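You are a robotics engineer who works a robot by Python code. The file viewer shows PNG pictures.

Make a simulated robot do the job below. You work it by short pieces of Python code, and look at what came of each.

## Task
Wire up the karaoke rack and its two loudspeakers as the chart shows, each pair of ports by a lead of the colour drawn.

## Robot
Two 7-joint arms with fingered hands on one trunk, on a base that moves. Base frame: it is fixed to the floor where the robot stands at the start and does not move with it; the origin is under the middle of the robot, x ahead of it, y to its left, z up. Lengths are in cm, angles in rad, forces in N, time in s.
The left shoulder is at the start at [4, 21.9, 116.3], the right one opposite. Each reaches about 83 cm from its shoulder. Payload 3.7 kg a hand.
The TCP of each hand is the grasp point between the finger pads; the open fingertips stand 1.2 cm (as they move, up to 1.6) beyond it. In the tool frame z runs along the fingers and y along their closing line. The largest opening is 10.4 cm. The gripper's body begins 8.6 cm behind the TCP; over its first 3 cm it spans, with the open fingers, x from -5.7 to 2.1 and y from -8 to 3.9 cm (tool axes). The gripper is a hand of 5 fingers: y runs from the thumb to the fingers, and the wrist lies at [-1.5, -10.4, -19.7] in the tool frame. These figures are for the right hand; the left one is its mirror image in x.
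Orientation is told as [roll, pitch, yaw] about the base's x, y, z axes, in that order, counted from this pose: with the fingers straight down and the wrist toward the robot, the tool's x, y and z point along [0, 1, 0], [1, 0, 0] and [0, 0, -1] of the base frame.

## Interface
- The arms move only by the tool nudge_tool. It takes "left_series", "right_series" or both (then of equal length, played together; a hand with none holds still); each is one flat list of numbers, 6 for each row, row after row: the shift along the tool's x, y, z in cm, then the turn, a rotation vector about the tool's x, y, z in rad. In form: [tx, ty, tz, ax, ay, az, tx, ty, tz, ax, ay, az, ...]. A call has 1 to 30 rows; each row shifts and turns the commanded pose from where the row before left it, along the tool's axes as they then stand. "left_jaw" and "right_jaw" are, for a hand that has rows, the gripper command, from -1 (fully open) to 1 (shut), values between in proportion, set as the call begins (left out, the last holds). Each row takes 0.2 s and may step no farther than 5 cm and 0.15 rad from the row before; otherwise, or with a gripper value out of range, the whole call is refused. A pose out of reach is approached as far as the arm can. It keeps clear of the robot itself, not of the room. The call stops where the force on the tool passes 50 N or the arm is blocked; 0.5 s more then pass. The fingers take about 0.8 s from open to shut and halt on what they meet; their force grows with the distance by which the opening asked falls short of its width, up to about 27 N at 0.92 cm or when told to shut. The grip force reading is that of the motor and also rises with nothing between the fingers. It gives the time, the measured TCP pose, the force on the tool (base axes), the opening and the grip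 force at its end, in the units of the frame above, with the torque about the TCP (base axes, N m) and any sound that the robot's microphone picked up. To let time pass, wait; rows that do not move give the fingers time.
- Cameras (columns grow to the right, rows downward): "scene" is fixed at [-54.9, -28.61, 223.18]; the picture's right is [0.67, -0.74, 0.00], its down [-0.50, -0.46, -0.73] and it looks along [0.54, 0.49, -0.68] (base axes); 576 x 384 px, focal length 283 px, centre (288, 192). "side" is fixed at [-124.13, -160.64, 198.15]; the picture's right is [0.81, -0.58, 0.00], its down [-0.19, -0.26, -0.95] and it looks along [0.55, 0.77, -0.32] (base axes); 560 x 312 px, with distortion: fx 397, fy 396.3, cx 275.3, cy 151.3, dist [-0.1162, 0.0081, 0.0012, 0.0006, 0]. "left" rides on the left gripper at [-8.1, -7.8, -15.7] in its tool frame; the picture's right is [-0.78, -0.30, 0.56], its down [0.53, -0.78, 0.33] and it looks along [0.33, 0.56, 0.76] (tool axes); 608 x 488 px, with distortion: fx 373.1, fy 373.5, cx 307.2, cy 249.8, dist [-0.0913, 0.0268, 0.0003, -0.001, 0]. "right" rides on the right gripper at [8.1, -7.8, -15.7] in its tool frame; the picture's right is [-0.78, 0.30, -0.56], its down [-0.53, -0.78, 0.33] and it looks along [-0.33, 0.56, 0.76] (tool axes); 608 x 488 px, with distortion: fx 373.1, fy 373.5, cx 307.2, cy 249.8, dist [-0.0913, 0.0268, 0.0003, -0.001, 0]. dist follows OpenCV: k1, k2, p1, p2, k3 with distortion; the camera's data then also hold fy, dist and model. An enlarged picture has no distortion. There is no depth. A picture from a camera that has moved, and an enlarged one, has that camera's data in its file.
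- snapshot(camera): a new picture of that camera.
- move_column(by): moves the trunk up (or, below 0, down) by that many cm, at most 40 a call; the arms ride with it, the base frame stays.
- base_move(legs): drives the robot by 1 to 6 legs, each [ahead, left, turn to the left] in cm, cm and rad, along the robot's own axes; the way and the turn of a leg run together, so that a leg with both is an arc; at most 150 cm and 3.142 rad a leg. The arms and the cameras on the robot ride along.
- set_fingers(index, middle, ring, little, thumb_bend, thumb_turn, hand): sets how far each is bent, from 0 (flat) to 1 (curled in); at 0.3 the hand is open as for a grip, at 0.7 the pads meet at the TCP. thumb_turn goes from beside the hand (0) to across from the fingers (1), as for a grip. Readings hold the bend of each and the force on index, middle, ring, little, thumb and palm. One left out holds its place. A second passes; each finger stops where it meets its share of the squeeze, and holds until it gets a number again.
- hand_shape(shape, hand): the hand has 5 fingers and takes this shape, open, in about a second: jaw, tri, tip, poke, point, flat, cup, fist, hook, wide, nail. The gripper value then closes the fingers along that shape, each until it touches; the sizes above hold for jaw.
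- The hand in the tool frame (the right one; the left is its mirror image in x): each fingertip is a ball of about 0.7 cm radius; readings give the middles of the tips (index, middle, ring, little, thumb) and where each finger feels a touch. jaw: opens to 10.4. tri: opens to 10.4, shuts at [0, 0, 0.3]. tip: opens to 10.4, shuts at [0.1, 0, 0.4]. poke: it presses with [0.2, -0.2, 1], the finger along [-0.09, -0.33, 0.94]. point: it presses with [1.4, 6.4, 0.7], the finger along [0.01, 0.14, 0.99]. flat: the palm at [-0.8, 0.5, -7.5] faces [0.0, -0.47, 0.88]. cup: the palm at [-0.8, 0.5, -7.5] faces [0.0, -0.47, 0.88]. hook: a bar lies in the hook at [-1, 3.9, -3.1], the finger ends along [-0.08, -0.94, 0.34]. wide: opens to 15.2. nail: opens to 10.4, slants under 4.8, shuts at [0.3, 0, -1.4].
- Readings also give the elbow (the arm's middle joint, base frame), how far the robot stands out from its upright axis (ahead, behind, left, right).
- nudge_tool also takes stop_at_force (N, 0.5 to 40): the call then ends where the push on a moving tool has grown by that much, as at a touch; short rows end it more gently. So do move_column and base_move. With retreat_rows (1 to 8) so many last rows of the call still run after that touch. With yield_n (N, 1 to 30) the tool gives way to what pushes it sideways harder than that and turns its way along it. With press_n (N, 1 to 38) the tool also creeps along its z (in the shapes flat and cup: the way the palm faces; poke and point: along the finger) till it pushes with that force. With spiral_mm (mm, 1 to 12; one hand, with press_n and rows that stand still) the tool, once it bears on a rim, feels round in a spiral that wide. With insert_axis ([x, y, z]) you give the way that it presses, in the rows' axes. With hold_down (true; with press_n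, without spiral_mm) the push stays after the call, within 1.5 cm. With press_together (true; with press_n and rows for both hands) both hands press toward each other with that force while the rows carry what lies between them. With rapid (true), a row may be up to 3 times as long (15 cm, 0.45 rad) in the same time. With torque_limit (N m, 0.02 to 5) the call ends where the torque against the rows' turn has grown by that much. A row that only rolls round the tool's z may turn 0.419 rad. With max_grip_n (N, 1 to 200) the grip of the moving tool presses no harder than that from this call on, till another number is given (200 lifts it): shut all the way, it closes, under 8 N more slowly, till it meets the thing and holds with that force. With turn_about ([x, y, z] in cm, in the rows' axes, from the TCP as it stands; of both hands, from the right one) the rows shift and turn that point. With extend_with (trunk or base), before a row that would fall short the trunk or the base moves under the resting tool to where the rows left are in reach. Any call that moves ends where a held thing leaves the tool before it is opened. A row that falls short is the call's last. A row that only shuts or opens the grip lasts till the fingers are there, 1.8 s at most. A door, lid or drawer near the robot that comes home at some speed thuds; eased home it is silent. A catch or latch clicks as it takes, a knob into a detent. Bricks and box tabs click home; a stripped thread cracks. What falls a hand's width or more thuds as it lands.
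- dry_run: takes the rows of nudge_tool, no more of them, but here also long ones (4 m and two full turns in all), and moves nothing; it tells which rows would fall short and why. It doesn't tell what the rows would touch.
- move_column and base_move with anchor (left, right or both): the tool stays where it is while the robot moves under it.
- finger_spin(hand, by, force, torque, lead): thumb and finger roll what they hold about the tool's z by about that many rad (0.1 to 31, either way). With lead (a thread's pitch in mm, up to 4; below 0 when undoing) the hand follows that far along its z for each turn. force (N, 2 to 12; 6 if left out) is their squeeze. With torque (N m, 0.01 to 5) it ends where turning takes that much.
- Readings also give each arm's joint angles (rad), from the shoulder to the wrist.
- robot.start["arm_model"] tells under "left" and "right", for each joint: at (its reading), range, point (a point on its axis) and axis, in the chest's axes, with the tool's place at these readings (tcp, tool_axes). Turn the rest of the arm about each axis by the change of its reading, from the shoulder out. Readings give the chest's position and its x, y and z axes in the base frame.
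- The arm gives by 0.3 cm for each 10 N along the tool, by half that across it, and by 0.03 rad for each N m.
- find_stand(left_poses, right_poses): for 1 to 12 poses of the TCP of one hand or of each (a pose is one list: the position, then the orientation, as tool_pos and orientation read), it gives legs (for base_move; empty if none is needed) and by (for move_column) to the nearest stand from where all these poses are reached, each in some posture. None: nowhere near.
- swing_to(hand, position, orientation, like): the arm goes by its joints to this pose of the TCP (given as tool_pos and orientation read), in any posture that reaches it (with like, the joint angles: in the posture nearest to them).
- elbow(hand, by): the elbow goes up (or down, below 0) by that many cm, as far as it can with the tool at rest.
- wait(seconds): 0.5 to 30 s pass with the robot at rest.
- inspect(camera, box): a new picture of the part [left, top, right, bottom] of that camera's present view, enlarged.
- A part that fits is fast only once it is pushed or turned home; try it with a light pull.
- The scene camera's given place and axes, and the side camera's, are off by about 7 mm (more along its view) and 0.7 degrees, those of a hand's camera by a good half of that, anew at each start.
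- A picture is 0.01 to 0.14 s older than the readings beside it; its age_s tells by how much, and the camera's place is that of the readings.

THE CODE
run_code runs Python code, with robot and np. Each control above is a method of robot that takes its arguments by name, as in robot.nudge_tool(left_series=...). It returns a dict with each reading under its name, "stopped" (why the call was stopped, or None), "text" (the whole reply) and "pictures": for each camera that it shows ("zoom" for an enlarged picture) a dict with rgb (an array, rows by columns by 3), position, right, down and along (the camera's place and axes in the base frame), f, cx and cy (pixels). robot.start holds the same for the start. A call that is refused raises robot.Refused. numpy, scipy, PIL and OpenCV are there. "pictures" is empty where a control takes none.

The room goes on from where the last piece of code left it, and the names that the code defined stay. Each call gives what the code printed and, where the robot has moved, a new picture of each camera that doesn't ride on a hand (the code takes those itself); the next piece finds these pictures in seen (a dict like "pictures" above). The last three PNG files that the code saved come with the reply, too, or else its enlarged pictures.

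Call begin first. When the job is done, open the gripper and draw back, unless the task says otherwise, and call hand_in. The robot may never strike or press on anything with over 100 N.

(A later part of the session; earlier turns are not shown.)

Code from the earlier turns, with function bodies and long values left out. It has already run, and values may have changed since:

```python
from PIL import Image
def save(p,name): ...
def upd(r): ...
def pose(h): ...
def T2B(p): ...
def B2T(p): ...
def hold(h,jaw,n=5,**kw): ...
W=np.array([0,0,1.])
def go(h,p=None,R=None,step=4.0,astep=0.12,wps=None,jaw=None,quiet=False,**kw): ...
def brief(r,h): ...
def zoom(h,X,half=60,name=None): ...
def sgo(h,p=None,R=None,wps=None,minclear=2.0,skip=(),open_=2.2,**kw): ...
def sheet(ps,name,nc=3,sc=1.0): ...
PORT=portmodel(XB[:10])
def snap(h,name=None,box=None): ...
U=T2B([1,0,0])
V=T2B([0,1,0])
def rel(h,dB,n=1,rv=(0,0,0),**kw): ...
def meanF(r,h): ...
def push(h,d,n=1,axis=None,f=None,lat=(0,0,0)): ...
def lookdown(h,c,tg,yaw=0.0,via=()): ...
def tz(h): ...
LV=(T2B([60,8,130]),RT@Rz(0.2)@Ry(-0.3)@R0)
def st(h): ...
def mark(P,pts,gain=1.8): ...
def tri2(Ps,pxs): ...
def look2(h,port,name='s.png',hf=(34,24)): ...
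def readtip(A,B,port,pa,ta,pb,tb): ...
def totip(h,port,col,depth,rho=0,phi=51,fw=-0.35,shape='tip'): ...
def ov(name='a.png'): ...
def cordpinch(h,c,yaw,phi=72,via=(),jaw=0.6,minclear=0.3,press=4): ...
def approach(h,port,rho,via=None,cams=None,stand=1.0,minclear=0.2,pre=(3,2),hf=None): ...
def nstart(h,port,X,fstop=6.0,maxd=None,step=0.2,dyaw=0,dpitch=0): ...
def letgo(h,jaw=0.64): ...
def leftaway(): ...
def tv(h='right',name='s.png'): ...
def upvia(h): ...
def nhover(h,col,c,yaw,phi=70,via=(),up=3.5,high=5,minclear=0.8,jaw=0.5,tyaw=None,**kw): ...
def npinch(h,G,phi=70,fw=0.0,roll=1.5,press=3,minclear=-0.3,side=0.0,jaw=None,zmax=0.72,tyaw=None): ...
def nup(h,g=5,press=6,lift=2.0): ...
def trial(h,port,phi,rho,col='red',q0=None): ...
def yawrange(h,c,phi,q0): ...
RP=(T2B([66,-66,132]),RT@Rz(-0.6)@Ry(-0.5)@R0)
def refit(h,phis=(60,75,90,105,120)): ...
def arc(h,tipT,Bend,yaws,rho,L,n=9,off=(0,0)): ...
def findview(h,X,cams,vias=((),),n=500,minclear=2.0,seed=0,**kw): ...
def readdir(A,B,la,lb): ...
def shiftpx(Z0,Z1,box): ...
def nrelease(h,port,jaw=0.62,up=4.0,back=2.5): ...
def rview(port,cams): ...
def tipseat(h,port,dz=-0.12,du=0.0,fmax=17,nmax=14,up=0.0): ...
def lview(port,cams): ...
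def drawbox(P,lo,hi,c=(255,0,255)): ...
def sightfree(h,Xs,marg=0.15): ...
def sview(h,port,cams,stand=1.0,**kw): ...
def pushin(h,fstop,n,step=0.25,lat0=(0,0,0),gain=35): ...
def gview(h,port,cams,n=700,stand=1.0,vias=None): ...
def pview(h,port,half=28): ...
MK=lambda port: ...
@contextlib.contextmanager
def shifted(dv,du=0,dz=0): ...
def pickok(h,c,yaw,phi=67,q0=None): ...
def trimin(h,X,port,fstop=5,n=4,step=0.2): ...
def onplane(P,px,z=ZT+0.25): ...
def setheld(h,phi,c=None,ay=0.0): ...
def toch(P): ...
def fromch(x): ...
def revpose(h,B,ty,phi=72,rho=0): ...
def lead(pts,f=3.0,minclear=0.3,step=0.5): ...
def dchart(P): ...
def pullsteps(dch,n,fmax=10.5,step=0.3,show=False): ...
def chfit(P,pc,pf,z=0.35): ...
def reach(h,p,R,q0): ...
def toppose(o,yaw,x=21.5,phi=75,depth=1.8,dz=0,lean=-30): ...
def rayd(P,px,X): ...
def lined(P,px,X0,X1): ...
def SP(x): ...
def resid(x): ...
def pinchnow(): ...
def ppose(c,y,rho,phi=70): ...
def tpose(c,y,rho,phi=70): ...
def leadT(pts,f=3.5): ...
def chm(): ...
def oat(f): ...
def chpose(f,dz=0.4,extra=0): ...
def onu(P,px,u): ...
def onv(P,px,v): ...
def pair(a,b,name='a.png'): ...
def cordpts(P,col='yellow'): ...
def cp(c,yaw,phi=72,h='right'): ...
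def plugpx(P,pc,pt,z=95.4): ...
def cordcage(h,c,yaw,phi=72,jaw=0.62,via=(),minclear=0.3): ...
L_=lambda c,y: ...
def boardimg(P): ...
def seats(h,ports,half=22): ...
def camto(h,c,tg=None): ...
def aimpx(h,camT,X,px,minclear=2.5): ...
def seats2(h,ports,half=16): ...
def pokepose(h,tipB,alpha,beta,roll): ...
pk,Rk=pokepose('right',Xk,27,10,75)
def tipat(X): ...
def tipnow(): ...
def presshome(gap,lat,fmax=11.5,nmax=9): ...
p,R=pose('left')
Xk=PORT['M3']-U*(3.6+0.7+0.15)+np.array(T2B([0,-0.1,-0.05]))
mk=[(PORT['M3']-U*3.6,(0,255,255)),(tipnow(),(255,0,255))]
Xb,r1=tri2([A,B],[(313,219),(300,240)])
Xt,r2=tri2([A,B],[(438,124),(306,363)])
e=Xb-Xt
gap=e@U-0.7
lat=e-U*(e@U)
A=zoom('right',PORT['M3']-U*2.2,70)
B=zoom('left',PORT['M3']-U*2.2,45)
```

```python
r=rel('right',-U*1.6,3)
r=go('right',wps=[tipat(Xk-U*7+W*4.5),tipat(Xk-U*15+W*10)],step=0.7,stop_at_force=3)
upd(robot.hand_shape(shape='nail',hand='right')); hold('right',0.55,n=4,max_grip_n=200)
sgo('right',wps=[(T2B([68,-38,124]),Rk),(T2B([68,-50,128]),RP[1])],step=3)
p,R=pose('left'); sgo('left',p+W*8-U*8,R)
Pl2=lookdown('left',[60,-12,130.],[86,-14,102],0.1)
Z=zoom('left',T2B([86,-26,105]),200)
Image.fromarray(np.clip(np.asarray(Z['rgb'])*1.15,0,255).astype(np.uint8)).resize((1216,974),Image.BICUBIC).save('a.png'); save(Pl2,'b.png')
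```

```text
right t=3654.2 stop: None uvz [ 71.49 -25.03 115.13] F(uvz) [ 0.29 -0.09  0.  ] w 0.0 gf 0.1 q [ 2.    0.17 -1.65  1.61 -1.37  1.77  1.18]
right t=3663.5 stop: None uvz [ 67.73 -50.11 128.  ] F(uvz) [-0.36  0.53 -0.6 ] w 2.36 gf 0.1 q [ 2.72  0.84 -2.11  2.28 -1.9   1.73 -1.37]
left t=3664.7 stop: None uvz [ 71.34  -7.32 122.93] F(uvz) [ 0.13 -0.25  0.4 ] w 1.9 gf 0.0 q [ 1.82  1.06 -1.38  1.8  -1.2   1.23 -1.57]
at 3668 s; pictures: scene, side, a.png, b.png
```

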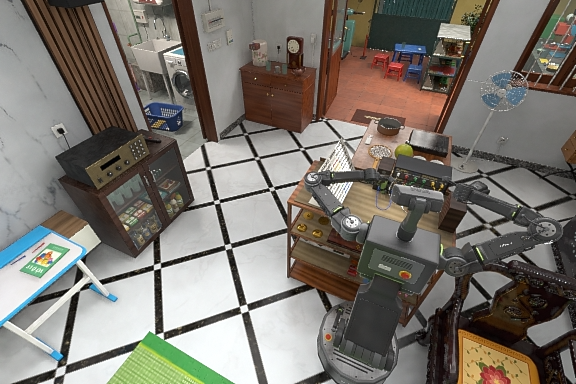

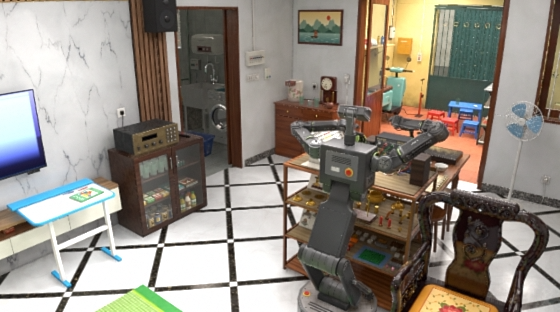

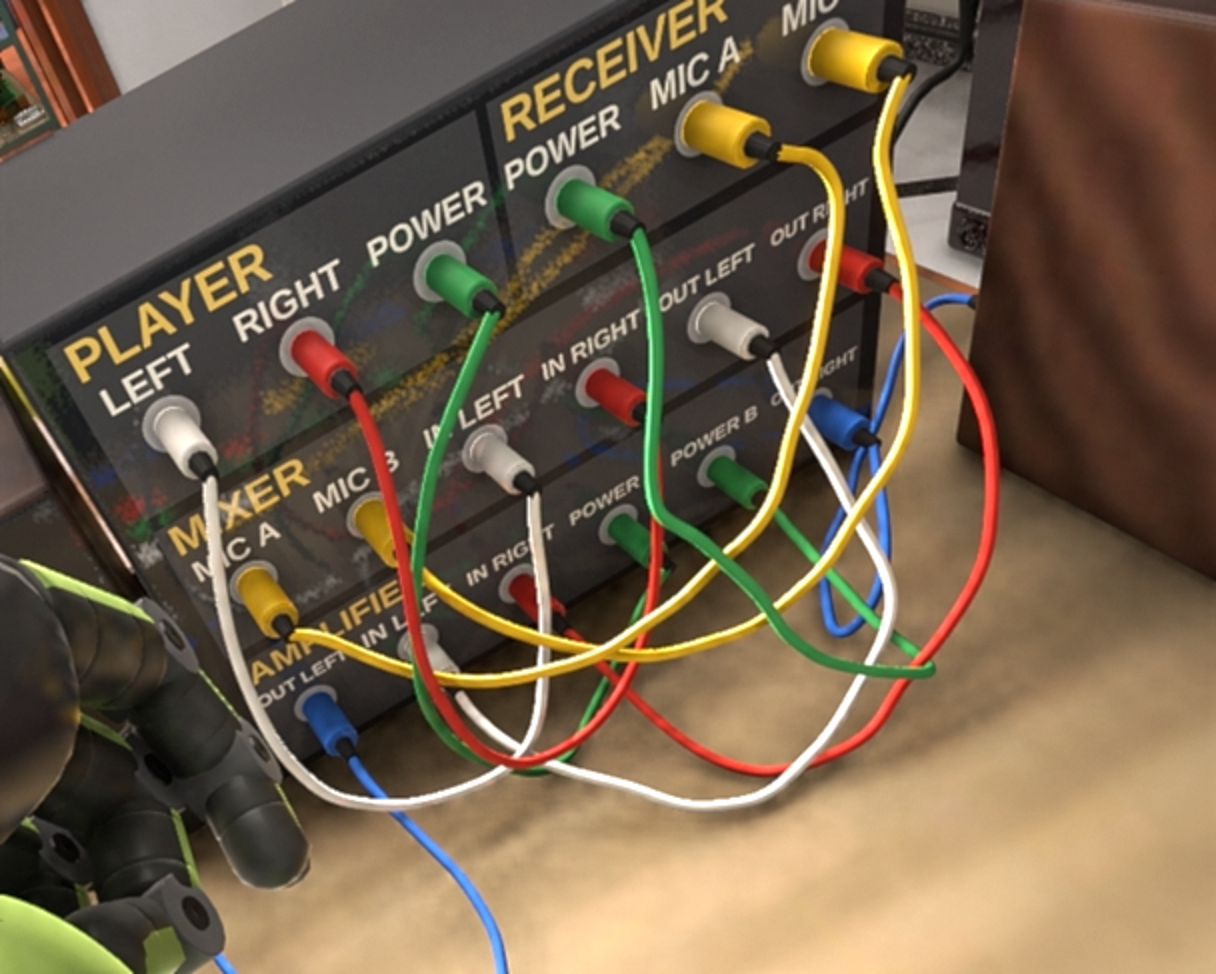

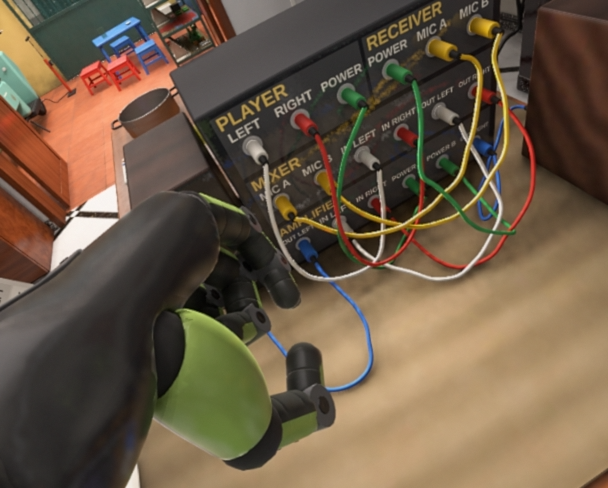

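```python
p,R=pose('left'); sgo('left',wps=[(p+W*8-U*3,R),(T2B([62,4,136]),LV[1])])
sgo('right',T2B([66,-48,136]),RP[1])
r=upd(robot.base_move(legs=[[-28,12,0]])); print(r['stopped'],r['robot x, y, heading'])
for h in ('left','right'):
    upd(robot.hand_shape(shape='jaw',hand=h)); r=hold(h,-1,n=4,max_grip_n=200); brief(r,h)
S=robot.snapshot(camera='scene')['pictures']['scene']; Sd=robot.snapshot(camera='side')['pictures']['side']
a=np.asarray(S['rgb'])[110:330,275:485]; b=np.asarray(robot.start['pictures']['scene']['rgb'])[110:330,275:485]
Image.fromarray(np.hstack([a,b]).astype(np.uint8)).resize((1470,770),Image.BICUBIC).save('a.png')
a=np.asarray(Sd['rgb'])[100:300,270:480]; b=np.asarray(robot.start['pictures']['side']['rgb'])[100:300,270:480]
Image.fromarray(np.hstack([a,b]).astype(np.uint8)).resize((1470,700),Image.BICUBIC).save('b.png')
```

```text
left t=3670.6 stop: None uvz [ 62.28   4.16 136.26] F(uvz) [-0.4  -0.29  0.7 ] w 1.9 gf 0.1 q [ 2.39  1.04 -1.32  2.04 -1.64  1.85 -2.07]
right t=3671.9 stop: None uvz [ 66.01 -48.01 135.96] F(uvz) [-0.64  0.3  -0.4 ] w 2.36 gf 0.0 q [ 2.83  0.75 -2.    2.08 -1.73  1.78 -1.54]
None [-0.25, -12.47, 0.317]
left t=3676.3 stop: None uvz [ 34.02  15.63 136.2 ] F(uvz) [-0.43  0.97 -0.7 ] w 9.65 gf 0.1 q [ 2.39  1.04 -1.32  2.04 -1.64  1.85 -2.06]
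right t=3678.4 stop: None uvz [ 37.52 -36.7  136.01] F(uvz) [ 0.7  -0.11  0.3 ] w 9.69 gf 0.0 q [ 2.83  0.75 -2.    2.09 -1.73  1.78 -1.53]
at 3679 s; pictures: scene, side, a.png, b.png
```

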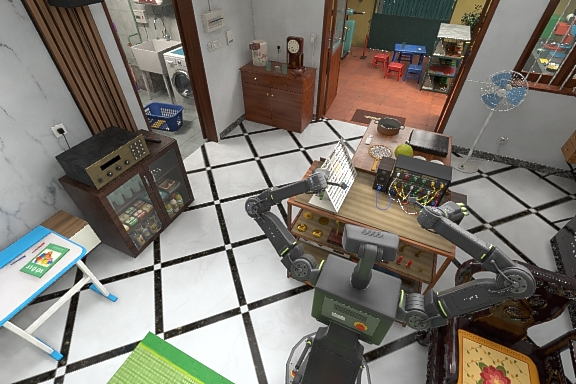

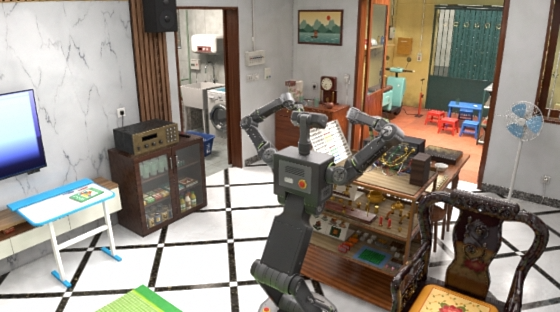

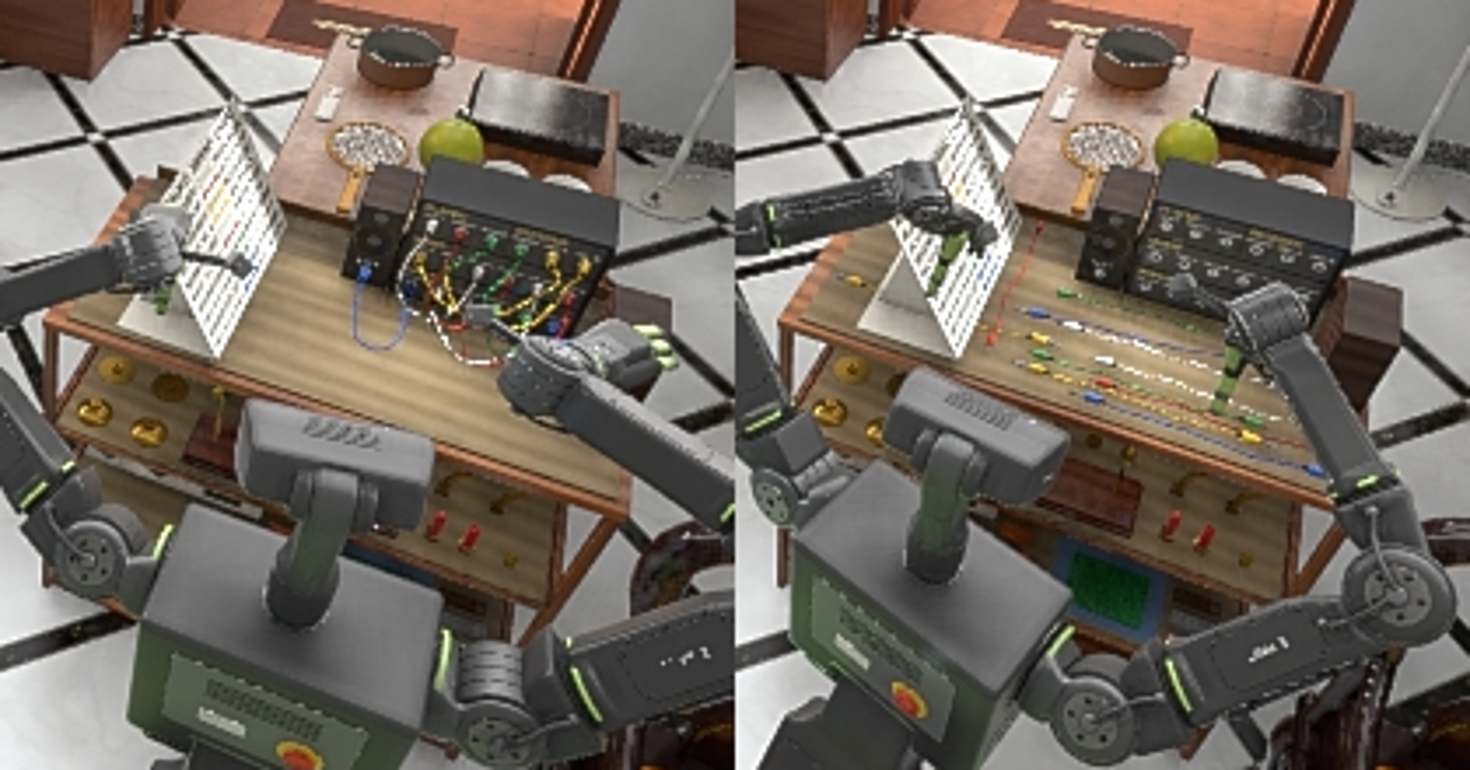

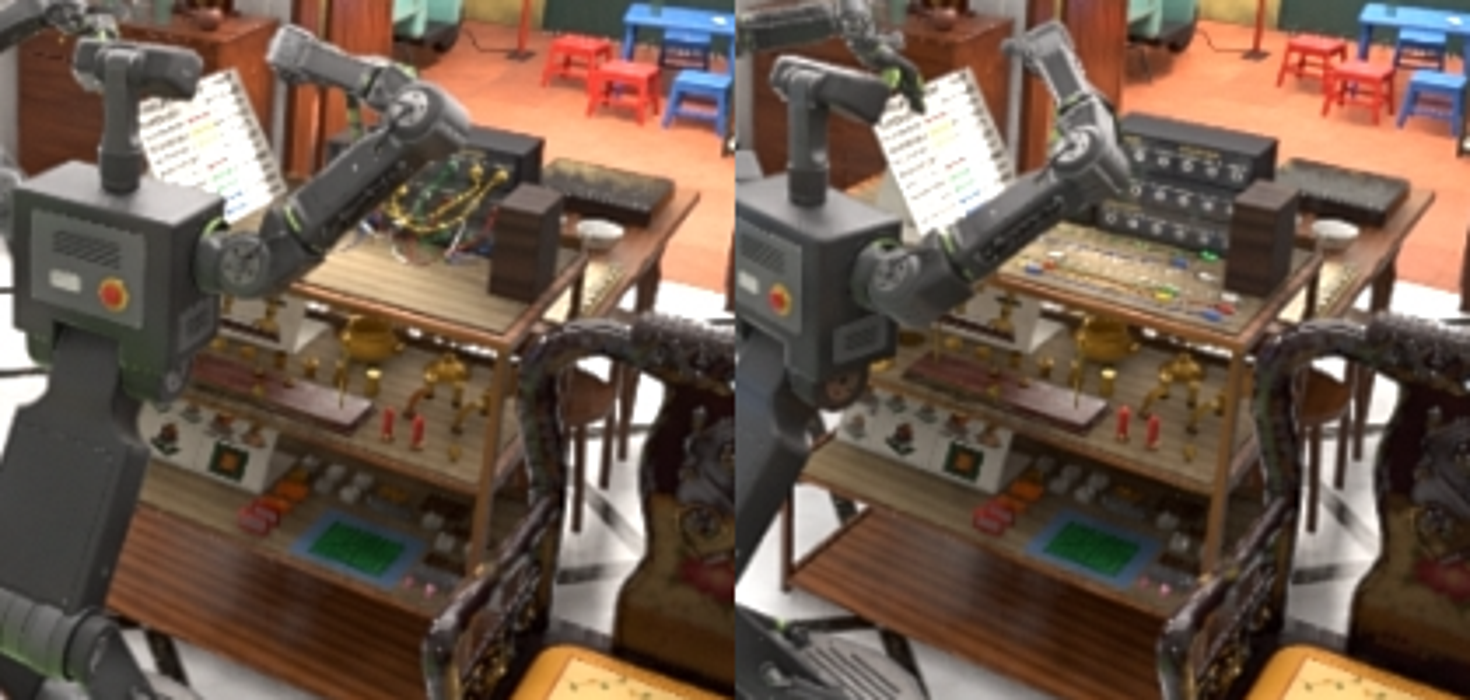

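Request:
hand_in()

```text
Handed in.
```

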